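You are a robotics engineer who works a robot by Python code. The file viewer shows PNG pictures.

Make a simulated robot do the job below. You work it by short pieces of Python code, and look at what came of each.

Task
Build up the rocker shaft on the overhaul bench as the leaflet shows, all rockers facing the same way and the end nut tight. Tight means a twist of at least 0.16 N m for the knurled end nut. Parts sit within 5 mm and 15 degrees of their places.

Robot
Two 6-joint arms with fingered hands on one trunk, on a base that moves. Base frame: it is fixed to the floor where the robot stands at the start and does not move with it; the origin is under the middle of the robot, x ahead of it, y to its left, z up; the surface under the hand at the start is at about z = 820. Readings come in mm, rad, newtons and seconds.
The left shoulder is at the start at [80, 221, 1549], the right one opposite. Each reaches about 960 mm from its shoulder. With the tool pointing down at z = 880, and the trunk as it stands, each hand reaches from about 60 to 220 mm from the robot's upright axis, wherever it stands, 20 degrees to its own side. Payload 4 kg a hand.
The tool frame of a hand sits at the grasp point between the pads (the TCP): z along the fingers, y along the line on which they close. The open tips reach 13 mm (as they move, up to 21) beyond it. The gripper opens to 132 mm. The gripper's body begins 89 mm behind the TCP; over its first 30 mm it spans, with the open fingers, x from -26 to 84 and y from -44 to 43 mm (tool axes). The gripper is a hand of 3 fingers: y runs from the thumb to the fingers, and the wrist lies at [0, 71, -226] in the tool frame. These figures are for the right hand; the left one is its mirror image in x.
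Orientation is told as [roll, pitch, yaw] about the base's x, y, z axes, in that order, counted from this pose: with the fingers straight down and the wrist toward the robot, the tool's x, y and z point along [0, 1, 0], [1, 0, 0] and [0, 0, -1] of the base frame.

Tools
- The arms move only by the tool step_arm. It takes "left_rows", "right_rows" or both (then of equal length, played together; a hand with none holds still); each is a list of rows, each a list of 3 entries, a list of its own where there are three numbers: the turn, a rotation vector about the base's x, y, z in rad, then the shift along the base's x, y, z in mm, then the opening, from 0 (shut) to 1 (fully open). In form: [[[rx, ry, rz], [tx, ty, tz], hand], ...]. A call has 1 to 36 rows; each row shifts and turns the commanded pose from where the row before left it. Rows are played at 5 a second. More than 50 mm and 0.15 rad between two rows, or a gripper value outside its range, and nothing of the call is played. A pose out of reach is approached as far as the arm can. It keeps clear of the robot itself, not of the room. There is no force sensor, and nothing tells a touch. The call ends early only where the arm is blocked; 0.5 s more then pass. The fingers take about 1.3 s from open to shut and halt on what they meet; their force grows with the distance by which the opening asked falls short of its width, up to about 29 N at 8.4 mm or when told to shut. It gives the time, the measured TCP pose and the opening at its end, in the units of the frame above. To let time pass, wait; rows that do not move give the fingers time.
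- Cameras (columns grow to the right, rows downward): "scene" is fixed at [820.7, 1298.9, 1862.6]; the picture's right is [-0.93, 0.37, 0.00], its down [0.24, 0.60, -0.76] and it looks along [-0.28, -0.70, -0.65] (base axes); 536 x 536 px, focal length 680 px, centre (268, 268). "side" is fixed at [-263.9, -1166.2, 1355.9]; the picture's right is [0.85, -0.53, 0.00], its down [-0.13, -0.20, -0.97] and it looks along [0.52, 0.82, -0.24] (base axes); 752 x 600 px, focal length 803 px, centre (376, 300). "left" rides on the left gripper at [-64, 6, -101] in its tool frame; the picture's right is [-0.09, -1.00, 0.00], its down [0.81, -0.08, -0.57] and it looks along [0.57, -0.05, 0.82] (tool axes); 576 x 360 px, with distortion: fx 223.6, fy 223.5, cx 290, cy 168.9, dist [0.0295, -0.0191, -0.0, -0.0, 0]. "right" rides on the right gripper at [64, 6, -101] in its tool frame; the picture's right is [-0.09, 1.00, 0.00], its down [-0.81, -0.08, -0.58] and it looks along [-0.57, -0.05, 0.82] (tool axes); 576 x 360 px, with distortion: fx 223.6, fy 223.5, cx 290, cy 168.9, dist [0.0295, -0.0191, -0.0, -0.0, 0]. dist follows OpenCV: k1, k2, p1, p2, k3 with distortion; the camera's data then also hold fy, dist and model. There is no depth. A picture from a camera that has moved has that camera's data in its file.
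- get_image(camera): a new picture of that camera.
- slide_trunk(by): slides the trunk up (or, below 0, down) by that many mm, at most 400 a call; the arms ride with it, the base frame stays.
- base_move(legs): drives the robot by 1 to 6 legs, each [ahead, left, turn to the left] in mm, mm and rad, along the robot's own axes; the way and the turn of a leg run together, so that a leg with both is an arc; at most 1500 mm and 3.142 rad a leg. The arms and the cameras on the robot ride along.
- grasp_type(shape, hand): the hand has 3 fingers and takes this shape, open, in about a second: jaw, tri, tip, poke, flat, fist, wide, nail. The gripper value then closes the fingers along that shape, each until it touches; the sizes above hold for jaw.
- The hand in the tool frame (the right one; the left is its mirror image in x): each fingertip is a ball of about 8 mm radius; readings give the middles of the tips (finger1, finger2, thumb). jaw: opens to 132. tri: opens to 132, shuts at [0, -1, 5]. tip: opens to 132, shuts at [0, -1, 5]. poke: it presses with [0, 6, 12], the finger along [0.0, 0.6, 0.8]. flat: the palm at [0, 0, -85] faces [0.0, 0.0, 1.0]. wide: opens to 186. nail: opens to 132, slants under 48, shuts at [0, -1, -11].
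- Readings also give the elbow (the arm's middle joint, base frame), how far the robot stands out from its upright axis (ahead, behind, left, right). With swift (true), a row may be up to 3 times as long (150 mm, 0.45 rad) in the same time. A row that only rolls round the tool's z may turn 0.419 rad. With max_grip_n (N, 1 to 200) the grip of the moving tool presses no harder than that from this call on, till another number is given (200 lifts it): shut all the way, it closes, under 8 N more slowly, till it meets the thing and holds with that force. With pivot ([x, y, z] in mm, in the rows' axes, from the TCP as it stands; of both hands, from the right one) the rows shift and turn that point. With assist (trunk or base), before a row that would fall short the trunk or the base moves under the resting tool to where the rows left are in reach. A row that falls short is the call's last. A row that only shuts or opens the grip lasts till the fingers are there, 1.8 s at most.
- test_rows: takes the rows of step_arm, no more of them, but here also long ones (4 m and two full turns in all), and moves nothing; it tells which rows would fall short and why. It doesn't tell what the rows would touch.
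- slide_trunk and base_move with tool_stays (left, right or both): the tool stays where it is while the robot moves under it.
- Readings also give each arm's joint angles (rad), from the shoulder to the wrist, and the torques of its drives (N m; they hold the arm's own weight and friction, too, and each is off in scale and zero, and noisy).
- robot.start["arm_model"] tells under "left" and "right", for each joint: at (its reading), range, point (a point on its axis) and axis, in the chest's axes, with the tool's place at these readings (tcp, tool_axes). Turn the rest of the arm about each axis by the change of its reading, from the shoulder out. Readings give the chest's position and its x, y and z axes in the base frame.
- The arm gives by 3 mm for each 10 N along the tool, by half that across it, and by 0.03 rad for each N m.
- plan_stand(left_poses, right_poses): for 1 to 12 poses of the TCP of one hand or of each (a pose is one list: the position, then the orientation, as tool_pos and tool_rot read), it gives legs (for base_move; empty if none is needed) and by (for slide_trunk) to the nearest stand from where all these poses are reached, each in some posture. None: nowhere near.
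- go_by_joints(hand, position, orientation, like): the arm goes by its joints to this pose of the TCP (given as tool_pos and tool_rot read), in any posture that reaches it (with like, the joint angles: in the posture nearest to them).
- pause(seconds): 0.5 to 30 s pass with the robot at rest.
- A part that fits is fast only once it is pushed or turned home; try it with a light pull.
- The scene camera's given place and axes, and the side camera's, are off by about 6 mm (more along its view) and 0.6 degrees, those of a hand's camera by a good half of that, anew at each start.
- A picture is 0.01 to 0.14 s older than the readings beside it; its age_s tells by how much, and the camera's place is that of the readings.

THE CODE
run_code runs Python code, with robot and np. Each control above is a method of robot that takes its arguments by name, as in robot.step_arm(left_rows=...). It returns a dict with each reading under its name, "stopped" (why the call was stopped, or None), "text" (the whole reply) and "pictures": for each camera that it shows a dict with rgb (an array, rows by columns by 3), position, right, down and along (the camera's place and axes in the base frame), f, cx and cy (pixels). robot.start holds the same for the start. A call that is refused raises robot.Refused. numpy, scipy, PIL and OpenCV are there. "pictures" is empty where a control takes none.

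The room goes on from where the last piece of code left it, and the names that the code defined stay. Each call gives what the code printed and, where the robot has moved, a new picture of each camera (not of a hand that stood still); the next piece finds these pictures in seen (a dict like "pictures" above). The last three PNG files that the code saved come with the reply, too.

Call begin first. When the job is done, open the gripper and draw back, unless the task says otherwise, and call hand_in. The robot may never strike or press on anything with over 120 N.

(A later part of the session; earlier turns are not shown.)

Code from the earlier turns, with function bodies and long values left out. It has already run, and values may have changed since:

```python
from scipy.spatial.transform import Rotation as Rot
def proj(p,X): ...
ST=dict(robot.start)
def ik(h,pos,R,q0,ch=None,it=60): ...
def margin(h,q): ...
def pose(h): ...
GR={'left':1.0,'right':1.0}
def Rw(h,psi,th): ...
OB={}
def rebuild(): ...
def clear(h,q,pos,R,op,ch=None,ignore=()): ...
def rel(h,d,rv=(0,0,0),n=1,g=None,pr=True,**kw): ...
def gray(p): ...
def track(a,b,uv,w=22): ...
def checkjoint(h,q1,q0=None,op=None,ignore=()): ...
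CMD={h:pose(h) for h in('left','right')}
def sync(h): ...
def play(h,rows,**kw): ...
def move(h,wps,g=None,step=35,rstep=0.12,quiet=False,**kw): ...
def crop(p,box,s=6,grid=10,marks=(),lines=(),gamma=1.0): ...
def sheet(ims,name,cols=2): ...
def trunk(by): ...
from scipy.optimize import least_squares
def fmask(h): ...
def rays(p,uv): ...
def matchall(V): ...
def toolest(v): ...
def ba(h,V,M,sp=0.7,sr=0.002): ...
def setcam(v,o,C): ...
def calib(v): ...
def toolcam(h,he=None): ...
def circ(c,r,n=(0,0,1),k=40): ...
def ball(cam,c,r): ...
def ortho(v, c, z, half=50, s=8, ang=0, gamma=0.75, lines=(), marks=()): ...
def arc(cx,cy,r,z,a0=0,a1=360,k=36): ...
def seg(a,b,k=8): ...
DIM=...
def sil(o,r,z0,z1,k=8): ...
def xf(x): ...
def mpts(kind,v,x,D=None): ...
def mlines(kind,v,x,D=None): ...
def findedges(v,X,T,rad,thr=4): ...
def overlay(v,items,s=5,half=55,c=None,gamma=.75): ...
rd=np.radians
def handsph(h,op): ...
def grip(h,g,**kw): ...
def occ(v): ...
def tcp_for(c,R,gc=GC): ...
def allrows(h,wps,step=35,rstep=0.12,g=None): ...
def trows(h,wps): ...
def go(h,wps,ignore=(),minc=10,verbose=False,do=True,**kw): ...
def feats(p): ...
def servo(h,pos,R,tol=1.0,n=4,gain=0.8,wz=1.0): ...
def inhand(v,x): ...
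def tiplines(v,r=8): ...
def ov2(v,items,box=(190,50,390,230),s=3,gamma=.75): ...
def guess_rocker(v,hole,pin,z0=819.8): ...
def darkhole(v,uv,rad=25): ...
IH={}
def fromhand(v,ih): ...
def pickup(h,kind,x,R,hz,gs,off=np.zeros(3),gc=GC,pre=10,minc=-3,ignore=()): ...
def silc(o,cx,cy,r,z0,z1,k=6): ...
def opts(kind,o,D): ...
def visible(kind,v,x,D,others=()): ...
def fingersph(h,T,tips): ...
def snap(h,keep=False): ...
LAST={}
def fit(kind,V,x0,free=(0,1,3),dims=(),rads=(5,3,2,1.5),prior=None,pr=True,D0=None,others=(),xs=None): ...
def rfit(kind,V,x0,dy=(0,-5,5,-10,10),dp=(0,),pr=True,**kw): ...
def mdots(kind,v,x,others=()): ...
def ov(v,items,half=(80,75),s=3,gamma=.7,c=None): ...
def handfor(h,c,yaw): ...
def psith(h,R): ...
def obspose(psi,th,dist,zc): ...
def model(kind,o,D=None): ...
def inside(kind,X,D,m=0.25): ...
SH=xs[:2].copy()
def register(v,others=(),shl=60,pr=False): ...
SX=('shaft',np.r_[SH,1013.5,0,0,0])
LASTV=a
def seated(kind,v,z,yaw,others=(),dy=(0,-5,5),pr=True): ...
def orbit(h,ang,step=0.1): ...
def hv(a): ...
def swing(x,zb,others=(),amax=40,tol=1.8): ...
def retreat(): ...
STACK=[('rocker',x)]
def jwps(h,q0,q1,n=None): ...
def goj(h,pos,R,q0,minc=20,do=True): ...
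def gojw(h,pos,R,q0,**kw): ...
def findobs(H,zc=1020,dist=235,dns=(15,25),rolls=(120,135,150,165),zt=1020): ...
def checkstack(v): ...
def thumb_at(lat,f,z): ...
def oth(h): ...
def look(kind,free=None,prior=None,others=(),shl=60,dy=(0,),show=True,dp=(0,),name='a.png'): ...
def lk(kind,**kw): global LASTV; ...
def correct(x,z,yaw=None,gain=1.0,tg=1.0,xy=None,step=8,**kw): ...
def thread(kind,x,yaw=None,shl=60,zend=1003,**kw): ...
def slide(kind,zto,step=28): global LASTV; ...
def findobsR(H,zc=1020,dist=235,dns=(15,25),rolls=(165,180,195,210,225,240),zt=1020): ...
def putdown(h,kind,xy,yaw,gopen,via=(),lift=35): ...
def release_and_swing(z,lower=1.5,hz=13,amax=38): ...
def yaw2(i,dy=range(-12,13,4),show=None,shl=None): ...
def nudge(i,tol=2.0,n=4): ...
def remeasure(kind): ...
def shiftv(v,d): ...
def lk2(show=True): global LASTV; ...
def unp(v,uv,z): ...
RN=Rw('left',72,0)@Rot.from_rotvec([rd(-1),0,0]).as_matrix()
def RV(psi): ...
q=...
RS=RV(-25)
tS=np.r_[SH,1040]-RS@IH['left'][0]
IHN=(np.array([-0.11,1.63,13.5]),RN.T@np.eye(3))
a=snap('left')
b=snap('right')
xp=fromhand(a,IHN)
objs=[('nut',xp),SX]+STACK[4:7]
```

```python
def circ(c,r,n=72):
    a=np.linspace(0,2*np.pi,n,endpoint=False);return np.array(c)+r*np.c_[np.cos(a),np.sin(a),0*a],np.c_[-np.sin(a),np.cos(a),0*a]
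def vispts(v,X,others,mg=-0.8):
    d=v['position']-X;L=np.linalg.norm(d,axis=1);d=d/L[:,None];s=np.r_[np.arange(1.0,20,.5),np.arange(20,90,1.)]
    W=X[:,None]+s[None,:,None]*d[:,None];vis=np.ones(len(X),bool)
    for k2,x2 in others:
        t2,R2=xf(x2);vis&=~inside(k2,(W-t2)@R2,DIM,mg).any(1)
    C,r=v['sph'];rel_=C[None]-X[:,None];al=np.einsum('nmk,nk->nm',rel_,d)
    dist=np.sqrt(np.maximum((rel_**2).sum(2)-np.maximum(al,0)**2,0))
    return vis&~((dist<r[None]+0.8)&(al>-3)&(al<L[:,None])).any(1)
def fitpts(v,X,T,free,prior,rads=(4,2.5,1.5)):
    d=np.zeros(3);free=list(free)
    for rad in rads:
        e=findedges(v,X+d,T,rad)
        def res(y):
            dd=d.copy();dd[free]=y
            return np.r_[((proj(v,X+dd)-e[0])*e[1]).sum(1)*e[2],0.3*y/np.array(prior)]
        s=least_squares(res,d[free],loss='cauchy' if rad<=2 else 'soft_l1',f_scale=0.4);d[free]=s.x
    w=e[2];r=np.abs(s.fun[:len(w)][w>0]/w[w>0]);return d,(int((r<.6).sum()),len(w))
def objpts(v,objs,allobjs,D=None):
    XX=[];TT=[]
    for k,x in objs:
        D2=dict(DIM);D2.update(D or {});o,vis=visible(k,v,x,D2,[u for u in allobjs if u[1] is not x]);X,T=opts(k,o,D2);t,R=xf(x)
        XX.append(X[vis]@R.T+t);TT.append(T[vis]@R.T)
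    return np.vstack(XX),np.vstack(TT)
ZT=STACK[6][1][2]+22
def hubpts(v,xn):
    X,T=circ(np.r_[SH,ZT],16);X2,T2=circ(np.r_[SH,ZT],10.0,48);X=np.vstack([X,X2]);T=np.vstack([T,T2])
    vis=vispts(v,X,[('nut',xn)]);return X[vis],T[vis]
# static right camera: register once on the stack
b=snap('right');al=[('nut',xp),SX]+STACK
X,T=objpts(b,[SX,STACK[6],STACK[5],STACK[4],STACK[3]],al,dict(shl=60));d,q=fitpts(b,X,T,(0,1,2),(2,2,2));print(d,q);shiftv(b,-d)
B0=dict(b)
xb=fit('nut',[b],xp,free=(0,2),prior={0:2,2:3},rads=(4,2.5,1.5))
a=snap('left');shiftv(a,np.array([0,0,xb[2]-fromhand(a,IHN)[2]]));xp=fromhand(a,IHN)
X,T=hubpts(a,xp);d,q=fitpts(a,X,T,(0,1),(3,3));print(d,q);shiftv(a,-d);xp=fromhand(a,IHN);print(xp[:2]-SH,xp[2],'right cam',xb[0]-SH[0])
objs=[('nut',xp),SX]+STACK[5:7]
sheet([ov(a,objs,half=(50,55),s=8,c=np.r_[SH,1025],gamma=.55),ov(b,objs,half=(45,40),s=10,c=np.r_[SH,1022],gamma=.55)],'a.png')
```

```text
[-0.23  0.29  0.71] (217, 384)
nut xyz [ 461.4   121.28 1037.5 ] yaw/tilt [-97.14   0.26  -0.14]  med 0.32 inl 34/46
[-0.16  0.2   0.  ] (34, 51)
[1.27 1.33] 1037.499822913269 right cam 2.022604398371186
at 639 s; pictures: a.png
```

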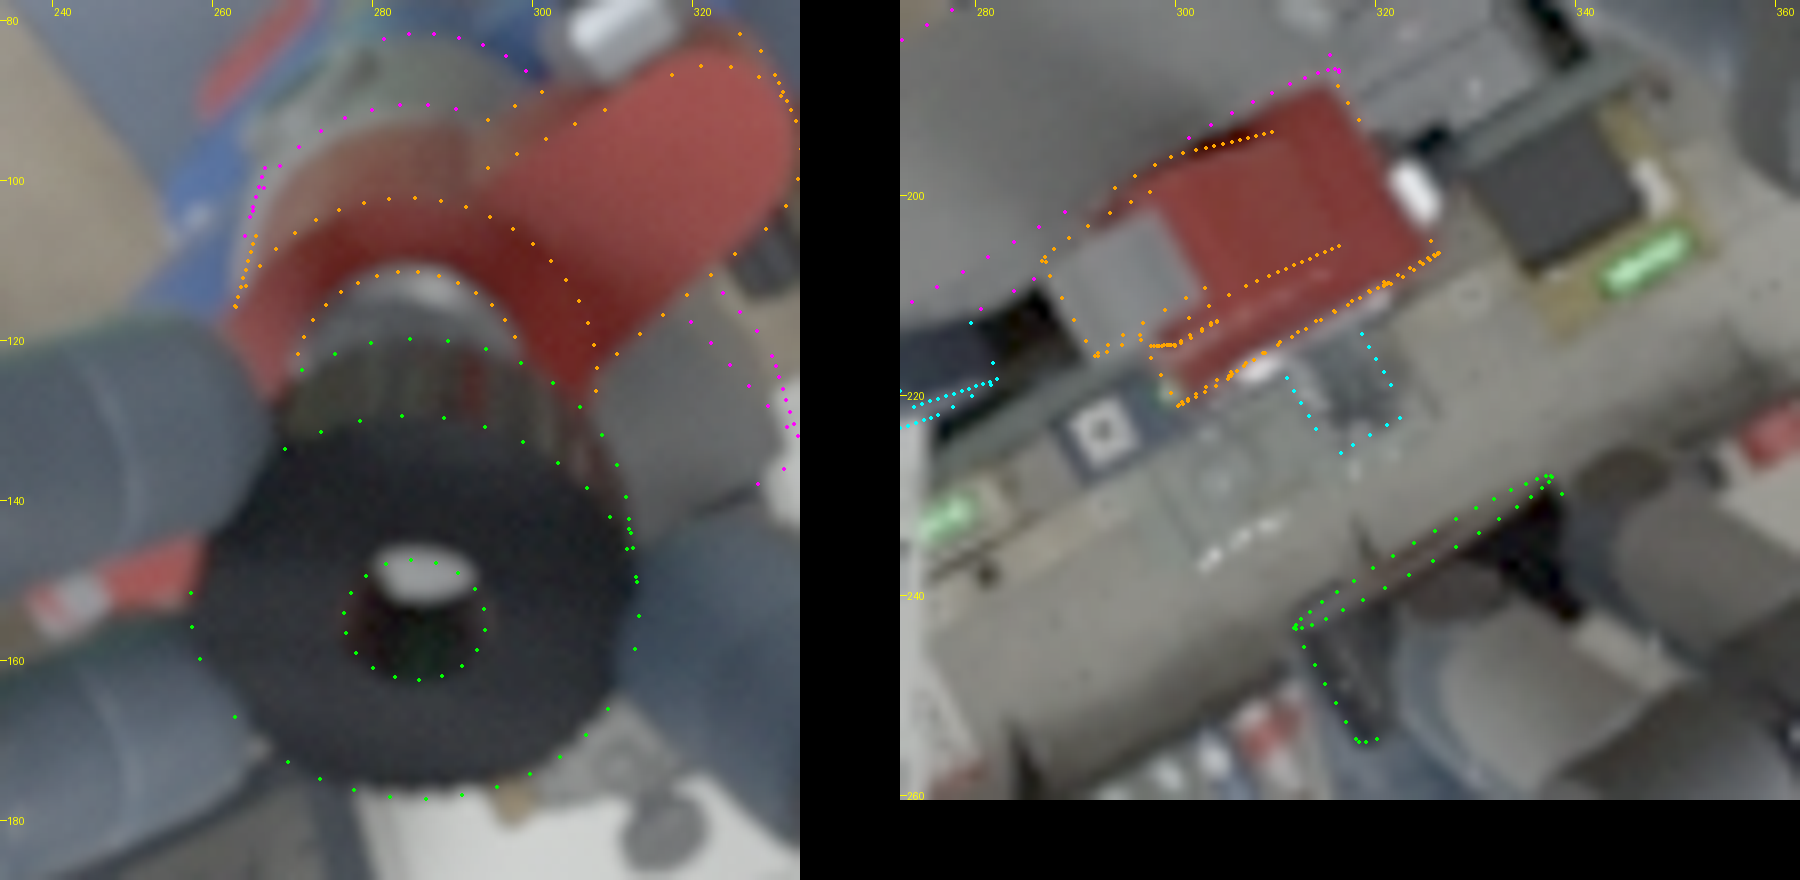

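```python
def rightview():
    b=snap('right');b0=dict(b)
    for k in('position','right','down','along'): b[k]=np.array(B0[k])
    X,T=objpts(b,[STACK[5],STACK[4],STACK[3],STACK[2]],[SX]+STACK)
    d,q=fitpts(b,X,T,(0,2),(1,1),rads=(2.5,1.5));b['d']=d-RD0;b['position']=b['position']-b['d'];return b
RD0=np.zeros(3);RD0=rightview()['d'];print(RD0)
def lkn(show=True,ih=None,pr=True):
    global LASTV
    ih=IHN if ih is None else ih
    a=snap('left');b=rightview();a['dlat']=np.zeros(3);shiftv(a,np.array([0,0,-1.8]));xp=fromhand(a,ih)
    xb=fit('nut',[b],xp,free=(0,2),prior={0:2,2:3},rads=(3,2,1.5),others=[STACK[6]],pr=False);sb=LAST['score']
    shiftv(a,np.array([0,0,xb[2]-xp[2]]));xp=fromhand(a,ih)
    X,T=hubpts(a,xp);d,q=fitpts(a,X,T,(0,1),(2,2));shiftv(a,-d);x=fromhand(a,ih);LASTV=a
    xi=fit('nut',[a],x,free=(0,1),rads=(3,1.5),pr=False)
    if pr: print('off',x[:2]-SH,'z %.2f'%x[2],'tilt',np.degrees(x[4:]),'rightcam dx %.2f'%(xb[0]-SH[0]),'shift',a['dlat'],q,'sc %.0f'%sb,'inhand dev',xi[:2]-x[:2],'bd',b['d'][[0,2]])
    if show:
        objs=[('nut',x),SX]+STACK[5:7]
        sheet([ov(a,objs,half=(50,50),s=7,c=np.r_[SH,1025],gamma=.55),ov(b,objs,half=(45,35),s=10,c=np.r_[SH,1022],gamma=.55)],'a.png')
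    LK.update(a=a,b=b,xb=xb)
    return x
LK={}
x=lkn(False)
for i in range(6):
    e=np.r_[SH-x[:2],1028.3-x[2]]
    e[0]=0.7*e[0]+0.3*(SH[0]-LK['xb'][0])
    if np.linalg.norm(e[:2])<0.5 and abs(e[2])<1: break
    rel('left',e*[.7,.7,.85],n=2 if abs(e[2])>4 else 1,pr=False);x=lkn(False)
x=lkn()
```

```text
[-0.46  0.   -0.14]
off [1.29 1.31] z 1037.48 tilt [ 0.26 -0.14] rightcam dx 1.98 shift [ 0.18 -0.22 -1.87] (32, 50) sc 27 inhand dev [-0.05  0.  ] bd [0.02 0.02]
off [1.2  0.15] z 1029.61 tilt [ 0.3  -0.17] rightcam dx 1.99 shift [-0.84 -0.22 -3.14] (29, 45) sc 22 inhand dev [-0.04  0.07] bd [-0.08  0.16]
off [-0.58  0.75] z 1028.89 tilt [ 0.29 -0.21] rightcam dx 0.39 shift [-0.47 -0.45 -1.99] (14, 27) sc 25 inhand dev [-0.18  0.09] bd [-0.01  0.11]
off [ 0.19 -0.49] z 1028.09 tilt [ 0.35 -0.13] rightcam dx 1.11 shift [-1.01 -1.7  -2.13] (18, 36) sc 29 inhand dev [-0.18  0.1 ] bd [-0.16  0.18]
off [-0.13 -0.48] z 1028.12 tilt [ 0.26 -0.14] rightcam dx 0.60 shift [-0.54 -1.79 -2.58] (13, 30) sc 29 inhand dev [-0.2   0.11] bd [-0.2   0.23]
off [-0.15 -0.15] z 1028.12 tilt [ 0.26 -0.14] rightcam dx 0.61 shift [-0.56 -1.47 -2.58] (11, 30) sc 29 inhand dev [-0.22  0.07] bd [-0.22  0.24]
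at 642 s; pictures: scene, left, side, a.png
```

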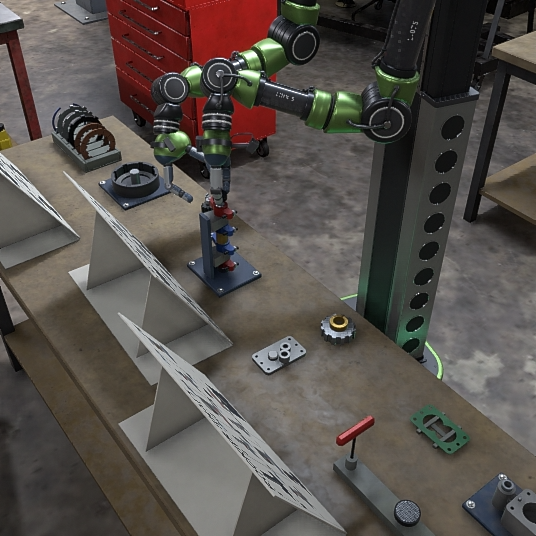

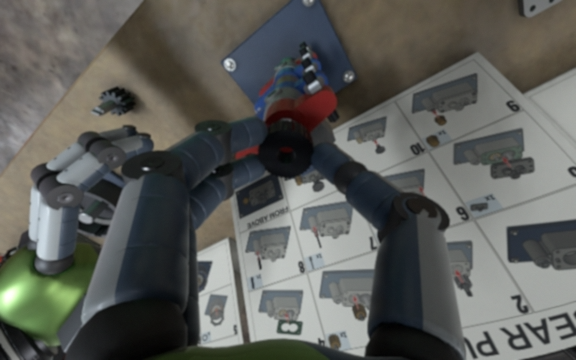

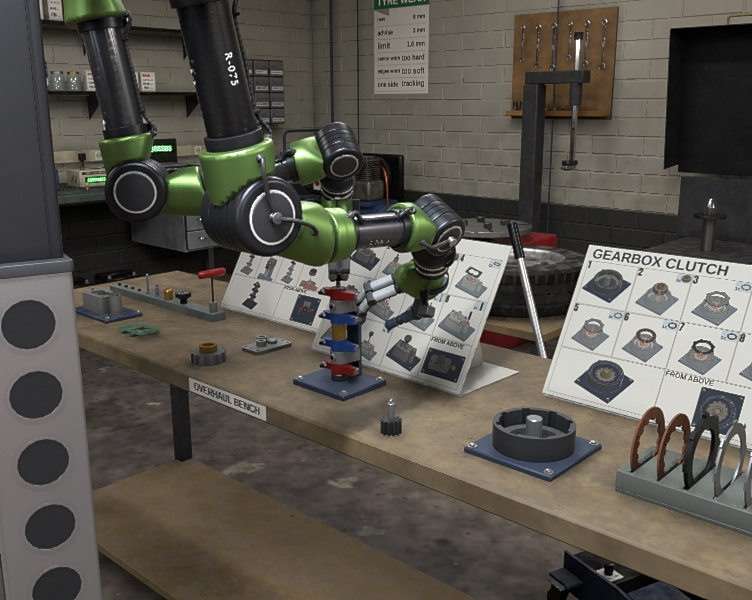

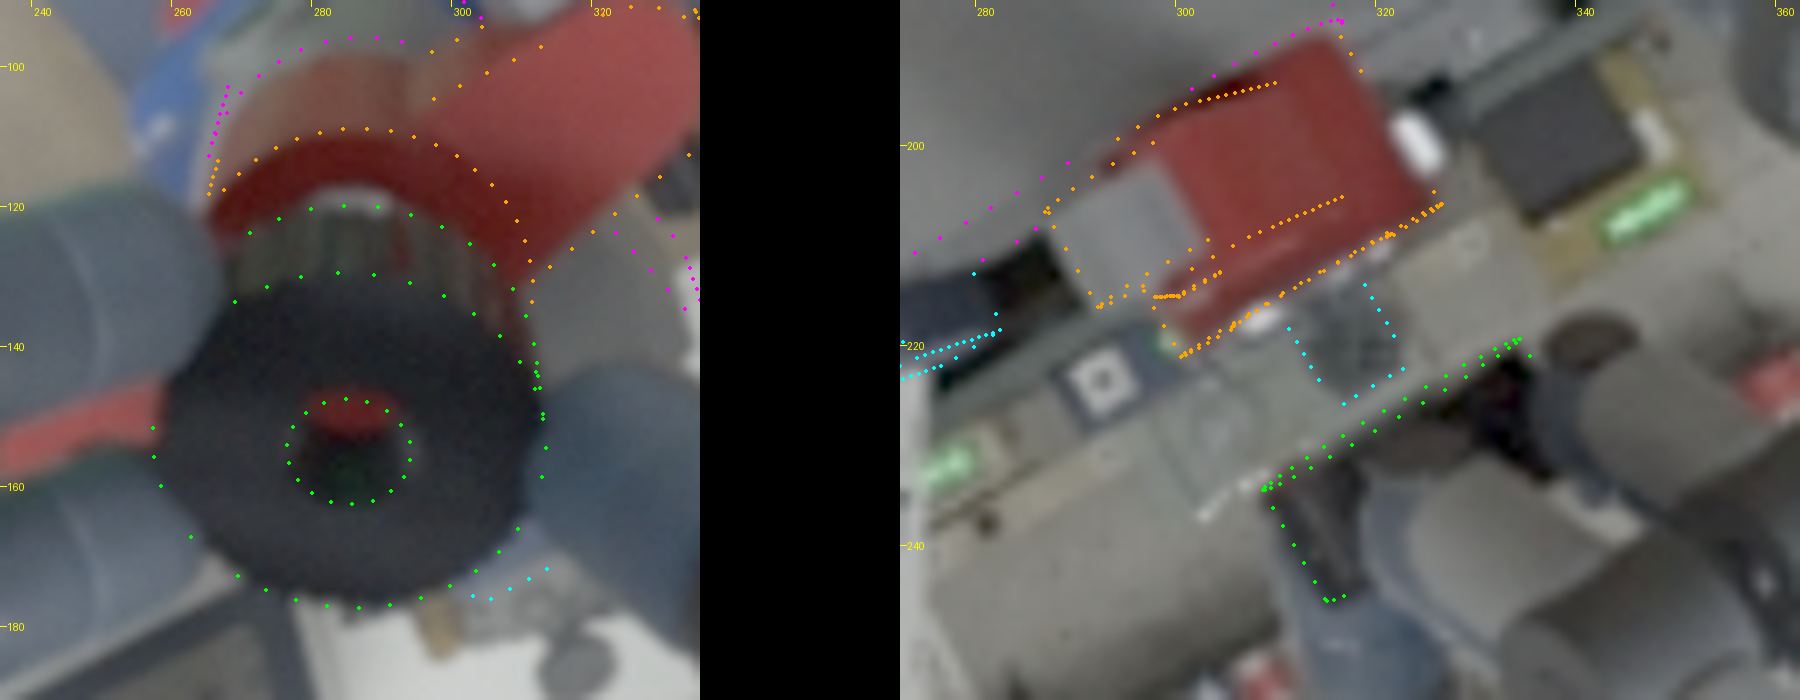

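```python
def tq(): return np.array(ST.get('left_torques',ST.get('left_joint_torques',0)))
print([k for k in ST if k.startswith('left')])
for i in range(3):
    rel('left',[0,0,-1.8],pr=False);x=lkn(i==2);print('   cmd z %.2f read z %.2f'%(CMD['left'][0][2],pose('left')[0][2]),tq())
```

```text
['left_tool_pos', 'left_tool_rot', 'left_opening', 'left_shape', 'left_fingertips', 'left_joint angles', 'left_joint torques', 'left_elbow', "left joints allow a turn about the tool's z of", 'left hand out of reach, approached as far as the arm can']
off [-0.72  0.03] z 1027.78 tilt [ 0.28 -0.17] rightcam dx 0.38 shift [-0.25 -0.55 -2.08] (15, 28) sc 29 inhand dev [-0.19  0.09] bd [-0.11  0.23]
   cmd z 1042.57 read z 1043.40 0
off [-0.49  0.47] z 1024.77 tilt [ 0.32 -0.15] rightcam dx 0.53 shift [ 0.03 -0.77 -1.82] (17, 25) sc 29 inhand dev [-0.11  0.1 ] bd [-0.15  0.2 ]
   cmd z 1040.77 read z 1039.80 0
off [-0.65 -0.08] z 1022.96 tilt [ 0.3 -0.1] rightcam dx 0.46 shift [-0.16 -0.45 -2.65] (20, 26) sc 31 inhand dev [-0.11  0.14] bd [-0.14  0.21]
   cmd z 1038.97 read z 1039.70 0
at 643 s; pictures: scene, left, side, a.png
```

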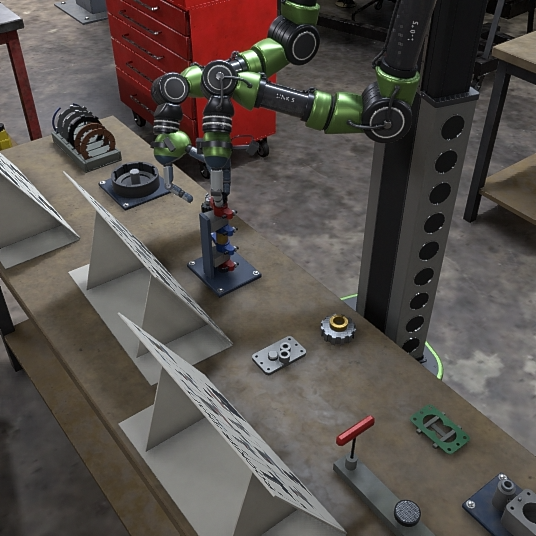

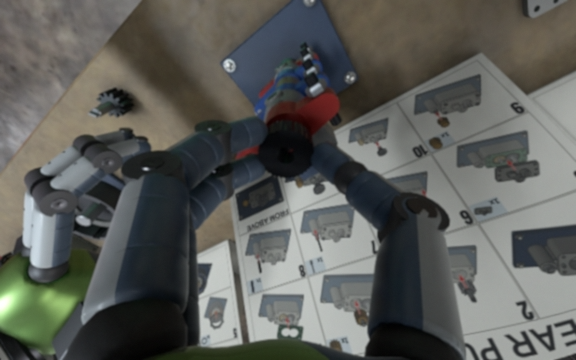

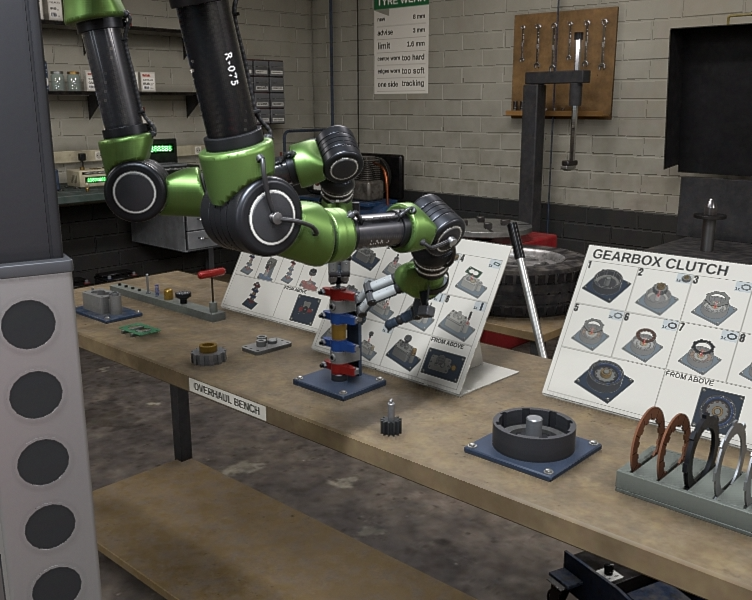

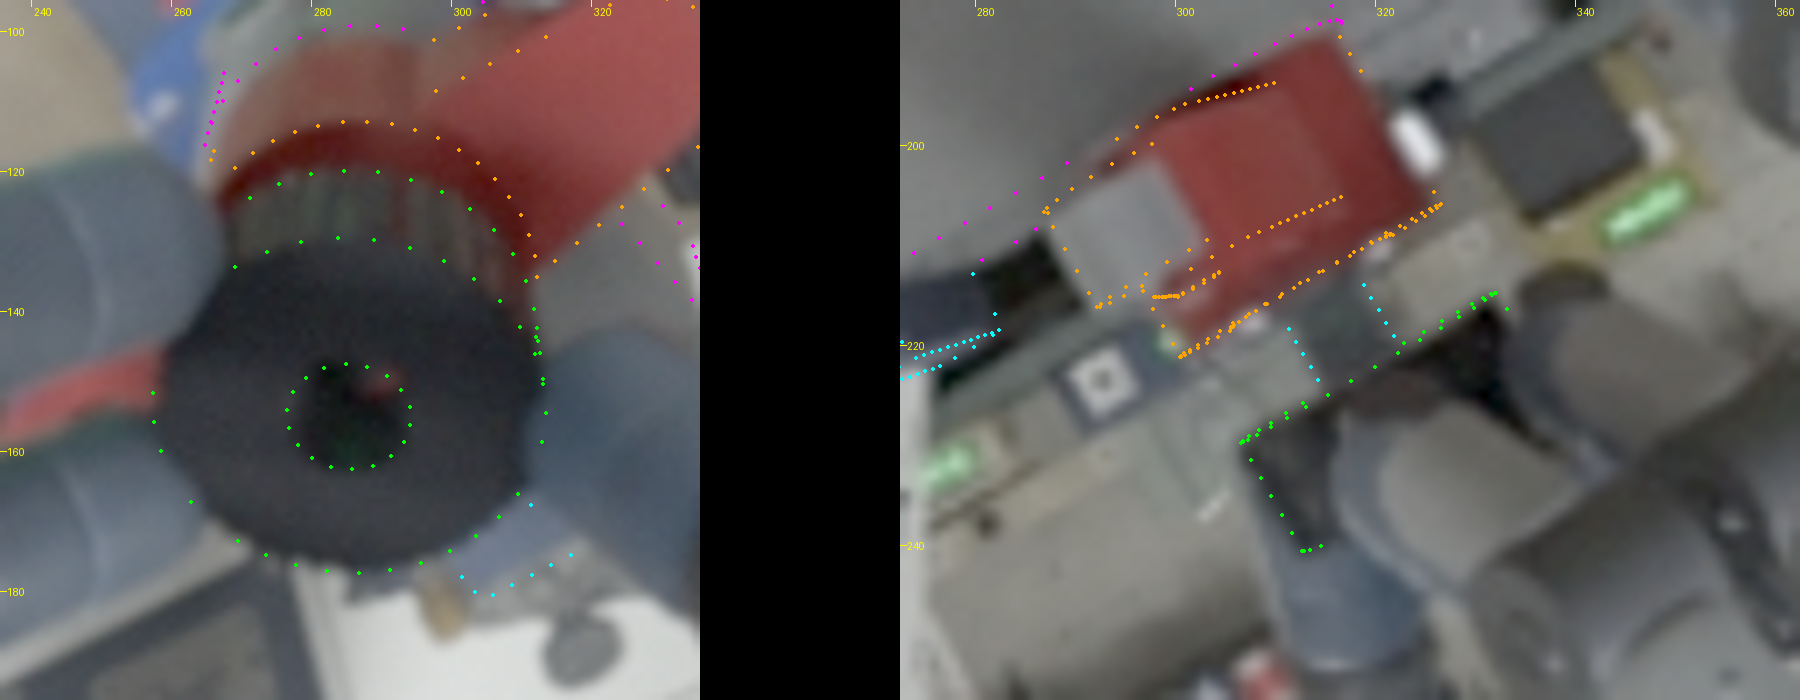

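```python
def tq(): return np.array(ST['left_joint torques'])
print(tq())
for i in range(2):
    rel('left',[0,0,-1.5],pr=False);x=lkn(i==1);print('   cmd z %.2f read z %.2f'%(CMD['left'][0][2],pose('left')[0][2]),tq(),ST['left_opening'])
```

```text
[-0.34  7.55 -0.29  7.67 -0.45  0.13  0.03]
off [-0.55 -0.04] z 1021.10 tilt [ 0.32 -0.19] rightcam dx 0.62 shift [-0.52  0.06 -2.05] (19, 26) sc 30 inhand dev [-0.06  0.14] bd [-0.15  0.22]
   cmd z 1037.47 read z 1036.70 [ 0.02  7.56 -0.32  7.67 -0.49  0.13  0.03] 26.1
off [-0.71 -0.34] z 1020.21 tilt [ 0.3  -0.17] rightcam dx 0.44 shift [-1.34 -1.   -2.74] (18, 23) sc 33 inhand dev [-0.08  0.16] bd [-0.13  0.2 ]
   cmd z 1035.97 read z 1036.60 [-0.58  7.72 -0.26  7.68 -0.54  0.13  0.03] 26.1
at 644 s; pictures: scene, side, a.png
```

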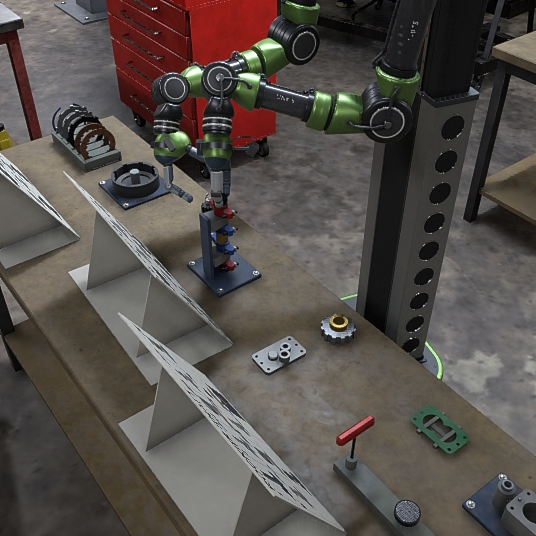

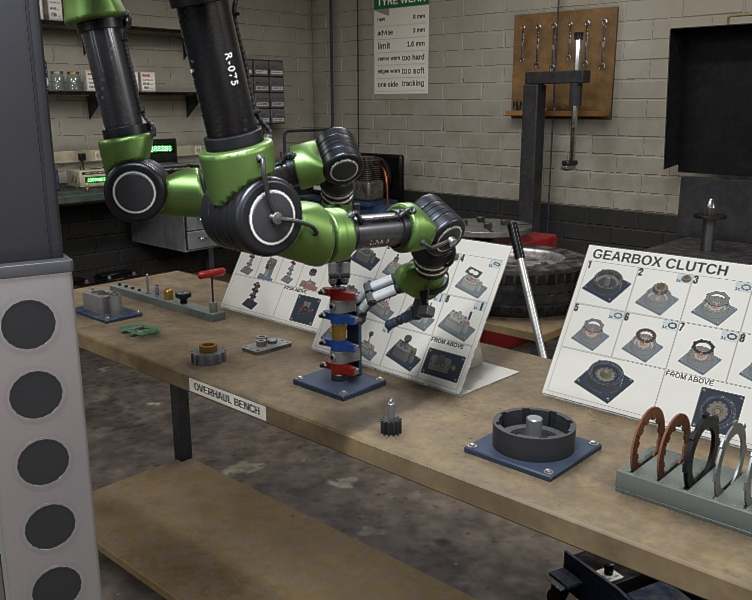

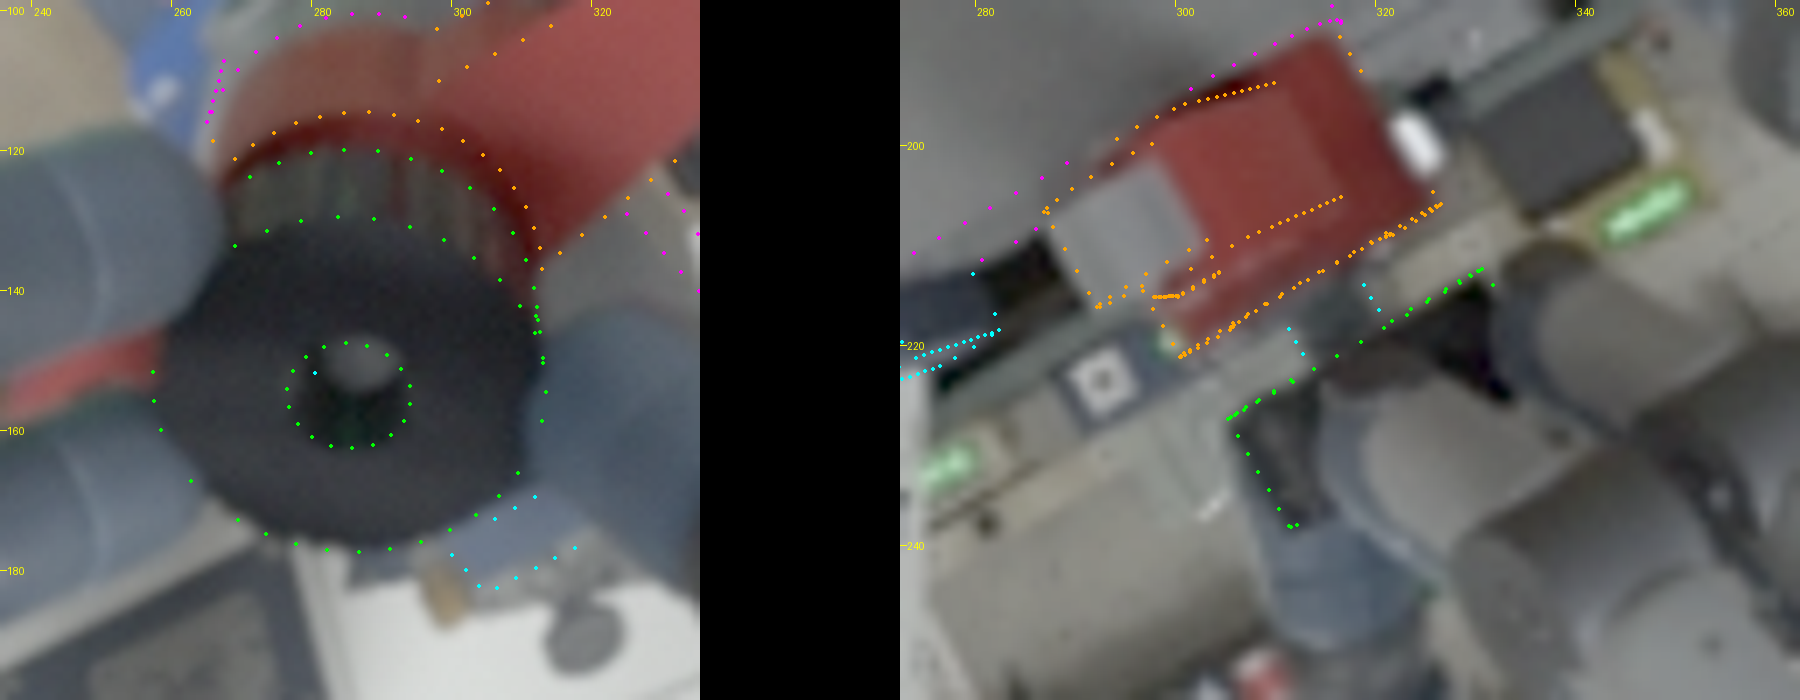

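```python
t0=tq()
rel('left',np.r_[0.5*hv(rd(65))[:2],-1.0],pr=False);x=lkn(False);print('   cmd z %.2f read z %.2f'%(CMD['left'][0][2],pose('left')[0][2]),tq(),ST['left_opening'])
for i in range(3):
    if t0[3]-tq()[3]>0.6: break
    rel('left',[0,0,-1.0],pr=False);x=lkn(False);print('   cmd z %.2f read z %.2f'%(CMD['left'][0][2],pose('left')[0][2]),tq(),ST['left_opening'])
x=lkn()
```

```text
off [-0.37 -0.18] z 1018.69 tilt [ 0.32 -0.14] rightcam dx 0.75 shift [-0.42 -0.56 -3.1 ] (16, 22) sc 36 inhand dev [-0.25 -0.05] bd [0.03 0.22]
   cmd z 1034.97 read z 1034.90 [ 0.62  7.74 -0.28  7.24 -0.94 -0.02 -0.07] 25.6
off [-0.29 -0.02] z 1018.71 tilt [ 0.32 -0.15] rightcam dx 0.56 shift [-0.3  -0.5  -3.07] (16, 21) sc 35 inhand dev [-0.33 -0.17] bd [-0.1   0.26]
   cmd z 1033.97 read z 1034.90 [ 0.17  6.52 -0.26  7.53 -0.84  0.   -0.07] 25.7
off [-0.51 -0.16] z 1018.68 tilt [ 0.33 -0.14] rightcam dx 0.78 shift [-0.46 -0.4  -2.9 ] (17, 22) sc 32 inhand dev [-0.02  0.06] bd [-0.04  0.22]
   cmd z 1032.97 read z 1034.70 [ 0.45  7.23 -0.27  6.88 -0.69 -0.11 -0.12] 25.8
off [-0.51 -0.06] z 1018.70 tilt [ 0.33 -0.14] rightcam dx 0.78 shift [-0.47 -0.29 -2.88] (19, 22) sc 32 inhand dev [-0.03  0.07] bd [-0.05  0.2 ]
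at 646 s; pictures: scene, side, a.png
```

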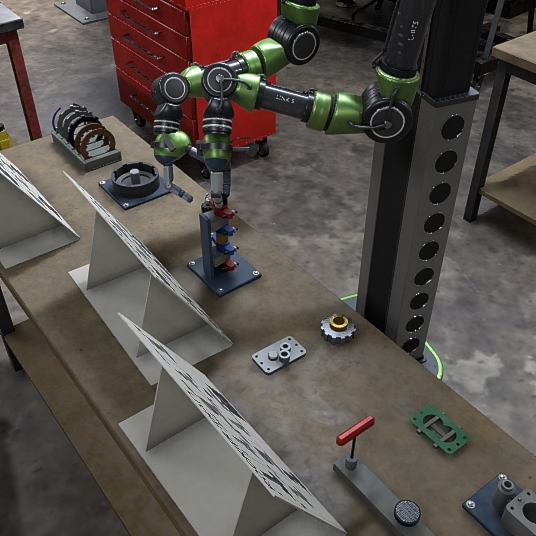

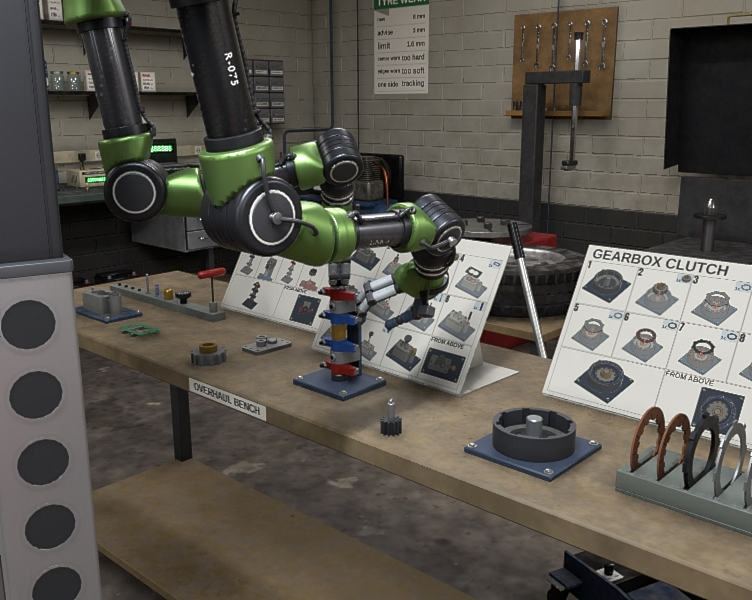

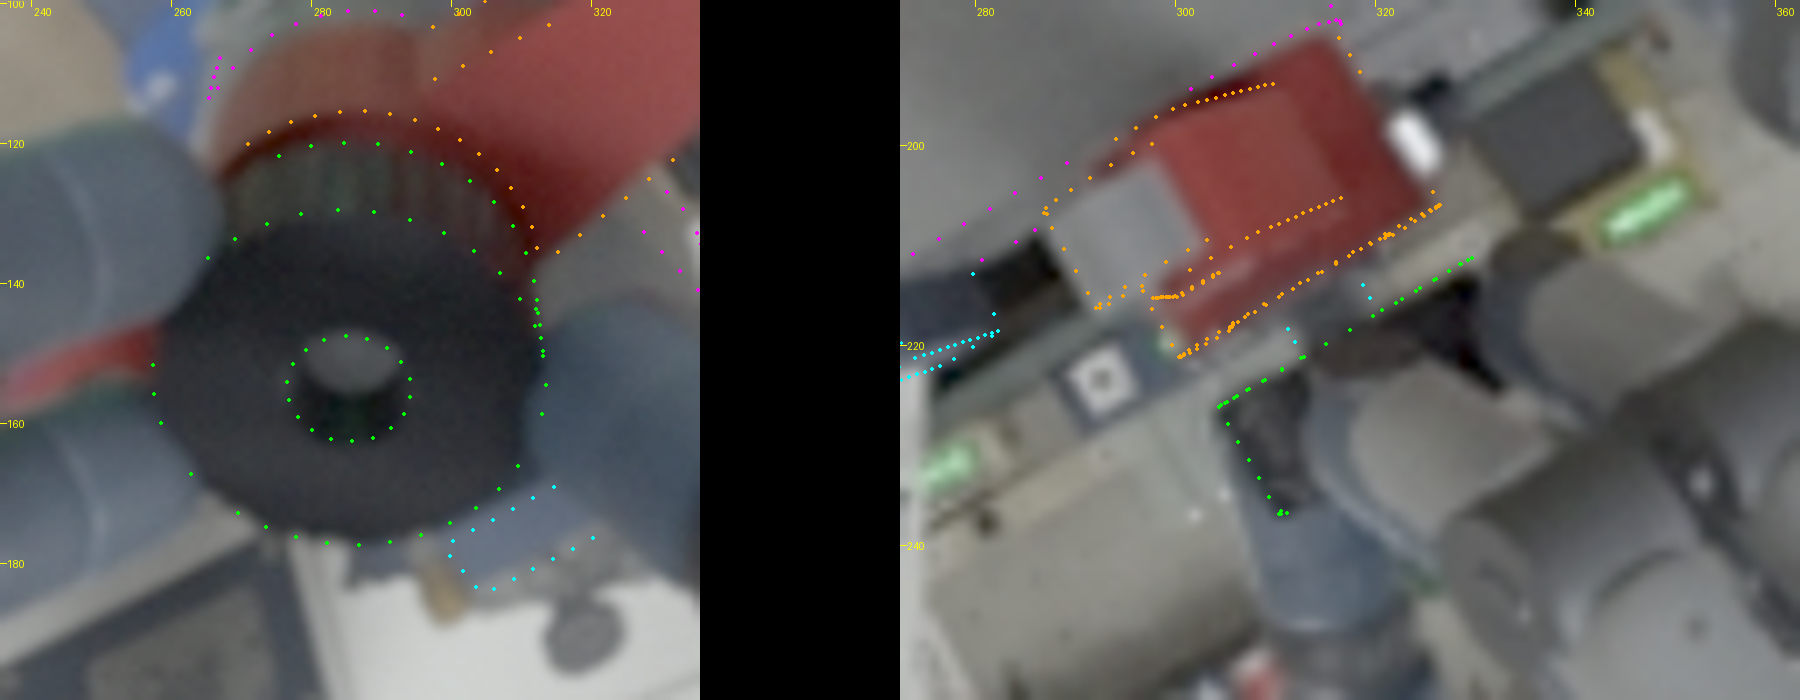

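```python
def turn(deg,dz=0,g=None,per=6.5,dxy=(0,0)):
    t,R=CMD['left'];c=t+R@IHN[0];n=max(1,int(np.ceil(abs(deg)/per)));dR=Rot.from_rotvec([0,0,rd(deg)/n]).as_matrix();rows=[];r=t-c
    for i in range(n):
        r2=dR@r;d=r2-r+np.r_[np.array(dxy)/n,dz/n];r=r2
        rows.append([[0,0,float(rd(deg)/n)],d.tolist(),GR['left'] if g is None else g])
    play('left',rows)
def stat():
    t,R=pose('left');print('   psi %.1f (cmd %.1f) lag'%(psith('left',R)[0],psith('left',CMD['left'][1])[0]),t-CMD['left'][0],'tq',tq(),'open',ST['left_opening'])
turn(-20,-0.1);x=lkn(False);stat()
turn(-20,-0.1);x=lkn();stat()
```

```text
off [-0.36  0.19] z 1018.64 tilt [ 0.2  -0.15] rightcam dx 0.45 shift [-0.1  -0.12 -2.53] (16, 22) sc 41 inhand dev [-0.   -0.08] bd [0.12 0.16]
   psi -44.9 (cmd -45.0) lag [2.19 0.75 1.63] tq [ 0.06  5.72 -0.25  7.44 -0.6   0.16 -0.16] open 25.8
off [1.31 2.86] z 1018.67 tilt [ 0.14 -0.24] rightcam dx 0.23 shift [ 1.23  1.31 -2.15] (5, 15) sc 41 inhand dev [ 0.2  -0.27] bd [-0.03  0.17]
   psi -65.0 (cmd -65.0) lag [1.65 2.31 1.33] tq [ 0.73  5.87 -0.27  7.15 -0.51  0.19 -0.16] open 25.8
at 649 s; pictures: scene, left, side, a.png
```

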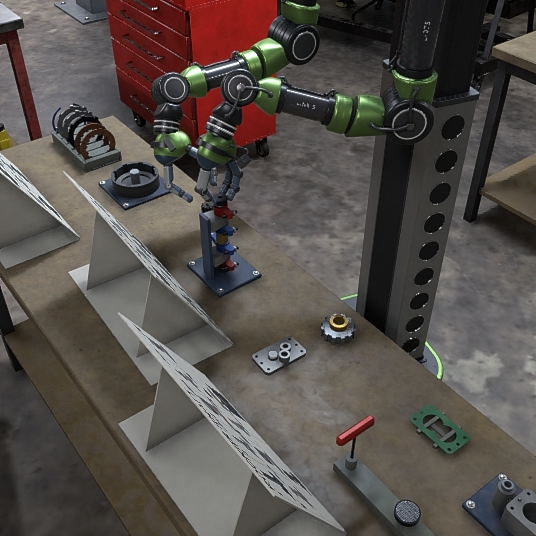

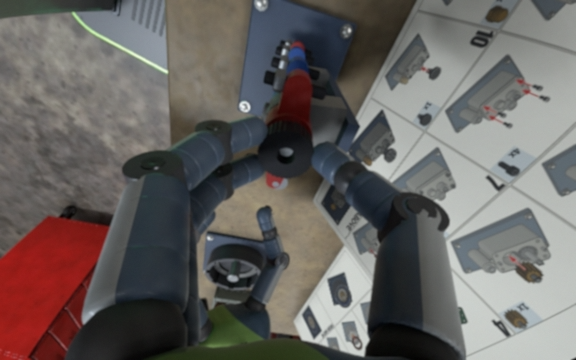

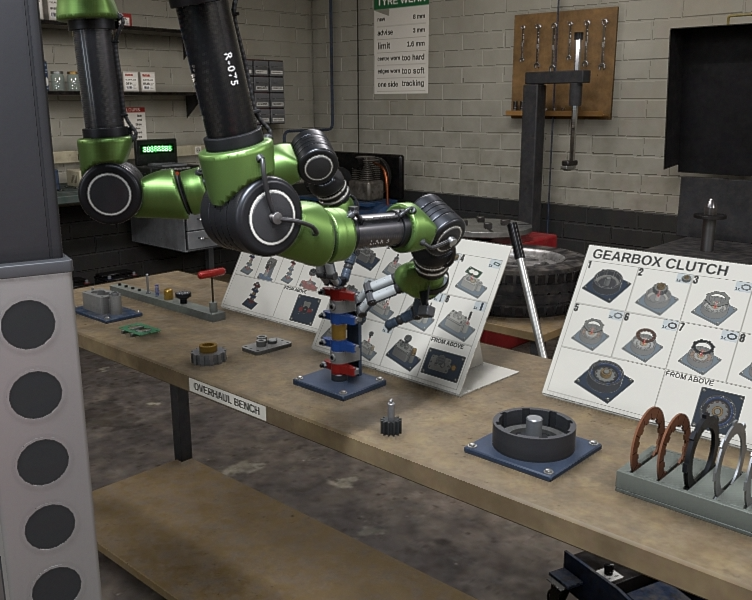

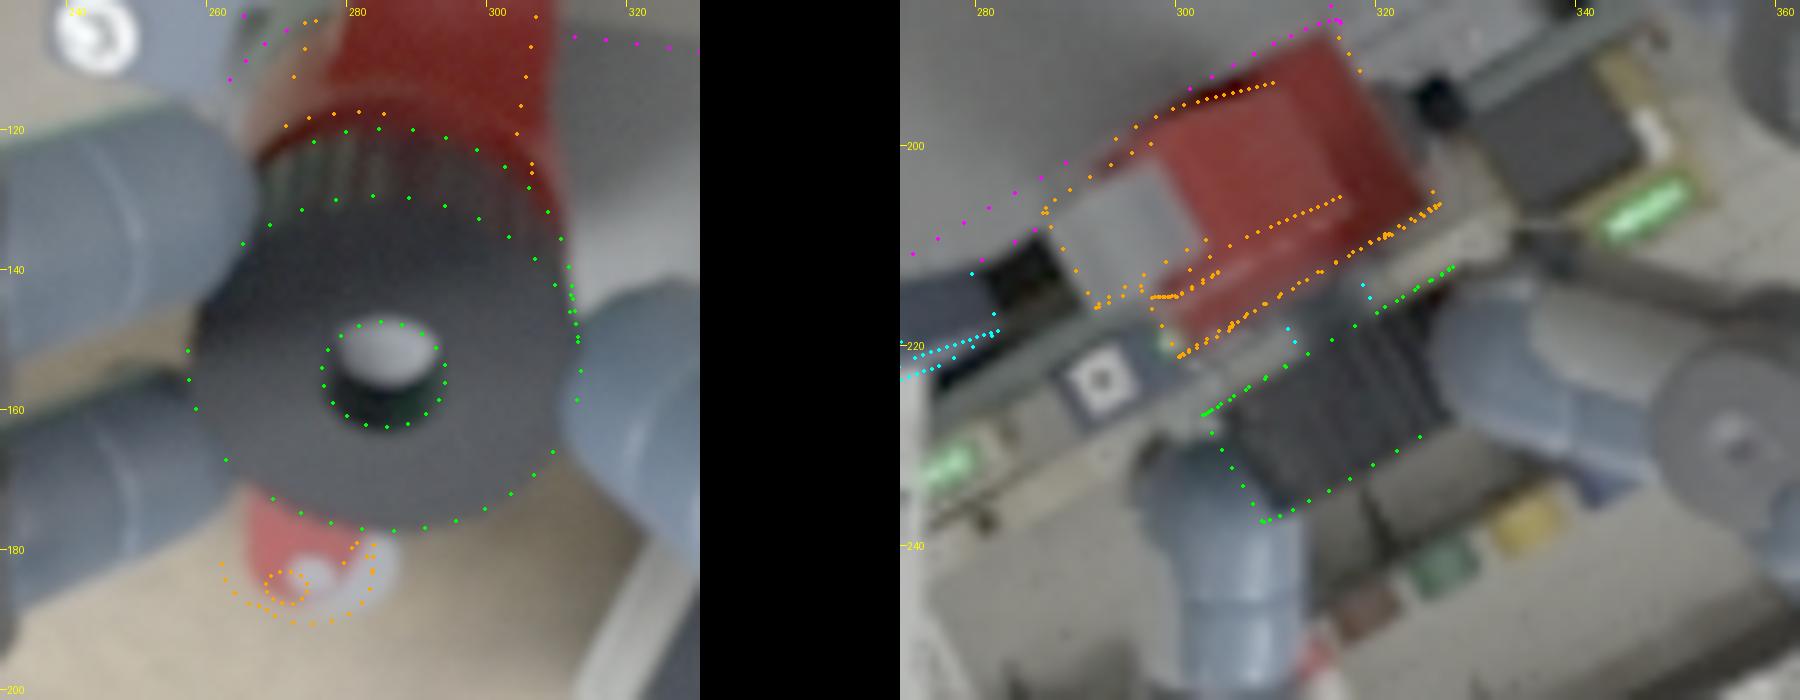

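```python
def nutz(show=False,z0=None):
    global NZ
    b=rightview();xp=np.r_[SH,NZ if z0 is None else z0,0,0,0]
    xb=fit('nut',[b],xp,free=(0,2),prior={0:1,2:2},rads=(2.5,1.5,1.5),others=[STACK[6]],pr=False);NZ=xb[2]
    LK['b']=b;LK['xb']=xb
    if show: sheet([ov(b,[('nut',xb),SX]+STACK[5:7],half=(45,35),s=10,c=np.r_[SH,1018],gamma=.55)],'b.png')
    return xb
NZ=1018.7
turn(-22,-0.1);xb=nutz();stat();print(xb[:3],LAST['score'])
grip('left',0.24);grip('left',0.31);xb=nutz();stat();print(xb[:3],LAST['score'])
a=snap('left');xa=fit('nut',[a],np.r_[SH,NZ+2,0,0,0],free=(0,1,2),prior={2:1});print('in hand',inhand(a,xa)[0])
turn(31);stat();xb=nutz(True);print(xb[:3],LAST['score'])
turn(31);stat();xb=nutz();print(xb[:3],LAST['score'])
a=snap('left');xa=fit('nut',[a],np.r_[SH,NZ+2,0,0,0],free=(0,1,2),prior={2:1});print('in hand',inhand(a,xa)[0])
sheet([ov(a,[('nut',xa)],half=(70,55),s=6,gamma=.55)],'a.png')
```

```text
psi -86.9 (cmd -87.0) lag [1.52 2.51 1.13] tq [ 0.79  4.66 -0.35  7.87 -0.42  0.48 -0.21] open 26.2
[ 459.35  119.75 1018.65] 37.21051208109635
left open 31.3 [[-11.6, 23.5, 6.2], [12.7, 23.1, 4.6], [0.2, -24.4, 3.6]]
left open 41.9 [[-12.2, 28.1, 4.9], [11.9, 27.8, 4.5], [-0.2, -29.0, 4.0]]
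   psi -86.9 (cmd -87.0) lag [1.42 1.81 0.73] tq [-0.16  5.61 -0.26  8.31 -0.2   0.4  -0.02] open 41.9
[ 459.33  119.75 1018.7 ] 50.18777255553553
nut xyz [ 459.32  120.91 1022.26] yaw/tilt [0. 0. 0.]  med 0.23 inl 64/82
in hand [ 0.22  1.88 11.25]
   psi -55.9 (cmd -56.0) lag [1.58 1.64 0.93] tq [-0.54  6.65 -0.32  7.72 -0.49  0.17  0.03] open 42.0
[ 459.25  119.75 1018.68] 42.79937806159382
   psi -24.9 (cmd -25.0) lag [ 1.6   3.45 -0.67] tq [-0.01  7.94 -0.29  7.43 -0.57  0.01  0.  ] open 42.0
[ 459.55  119.75 1018.72] 25.82349176574943
nut xyz [ 459.5   120.35 1020.81] yaw/tilt [0. 0. 0.]  med 0.31 inl 49/82
in hand [ 0.84  3.81 11.42]
at 655 s; pictures: scene, left, side, b.png, a.png
```

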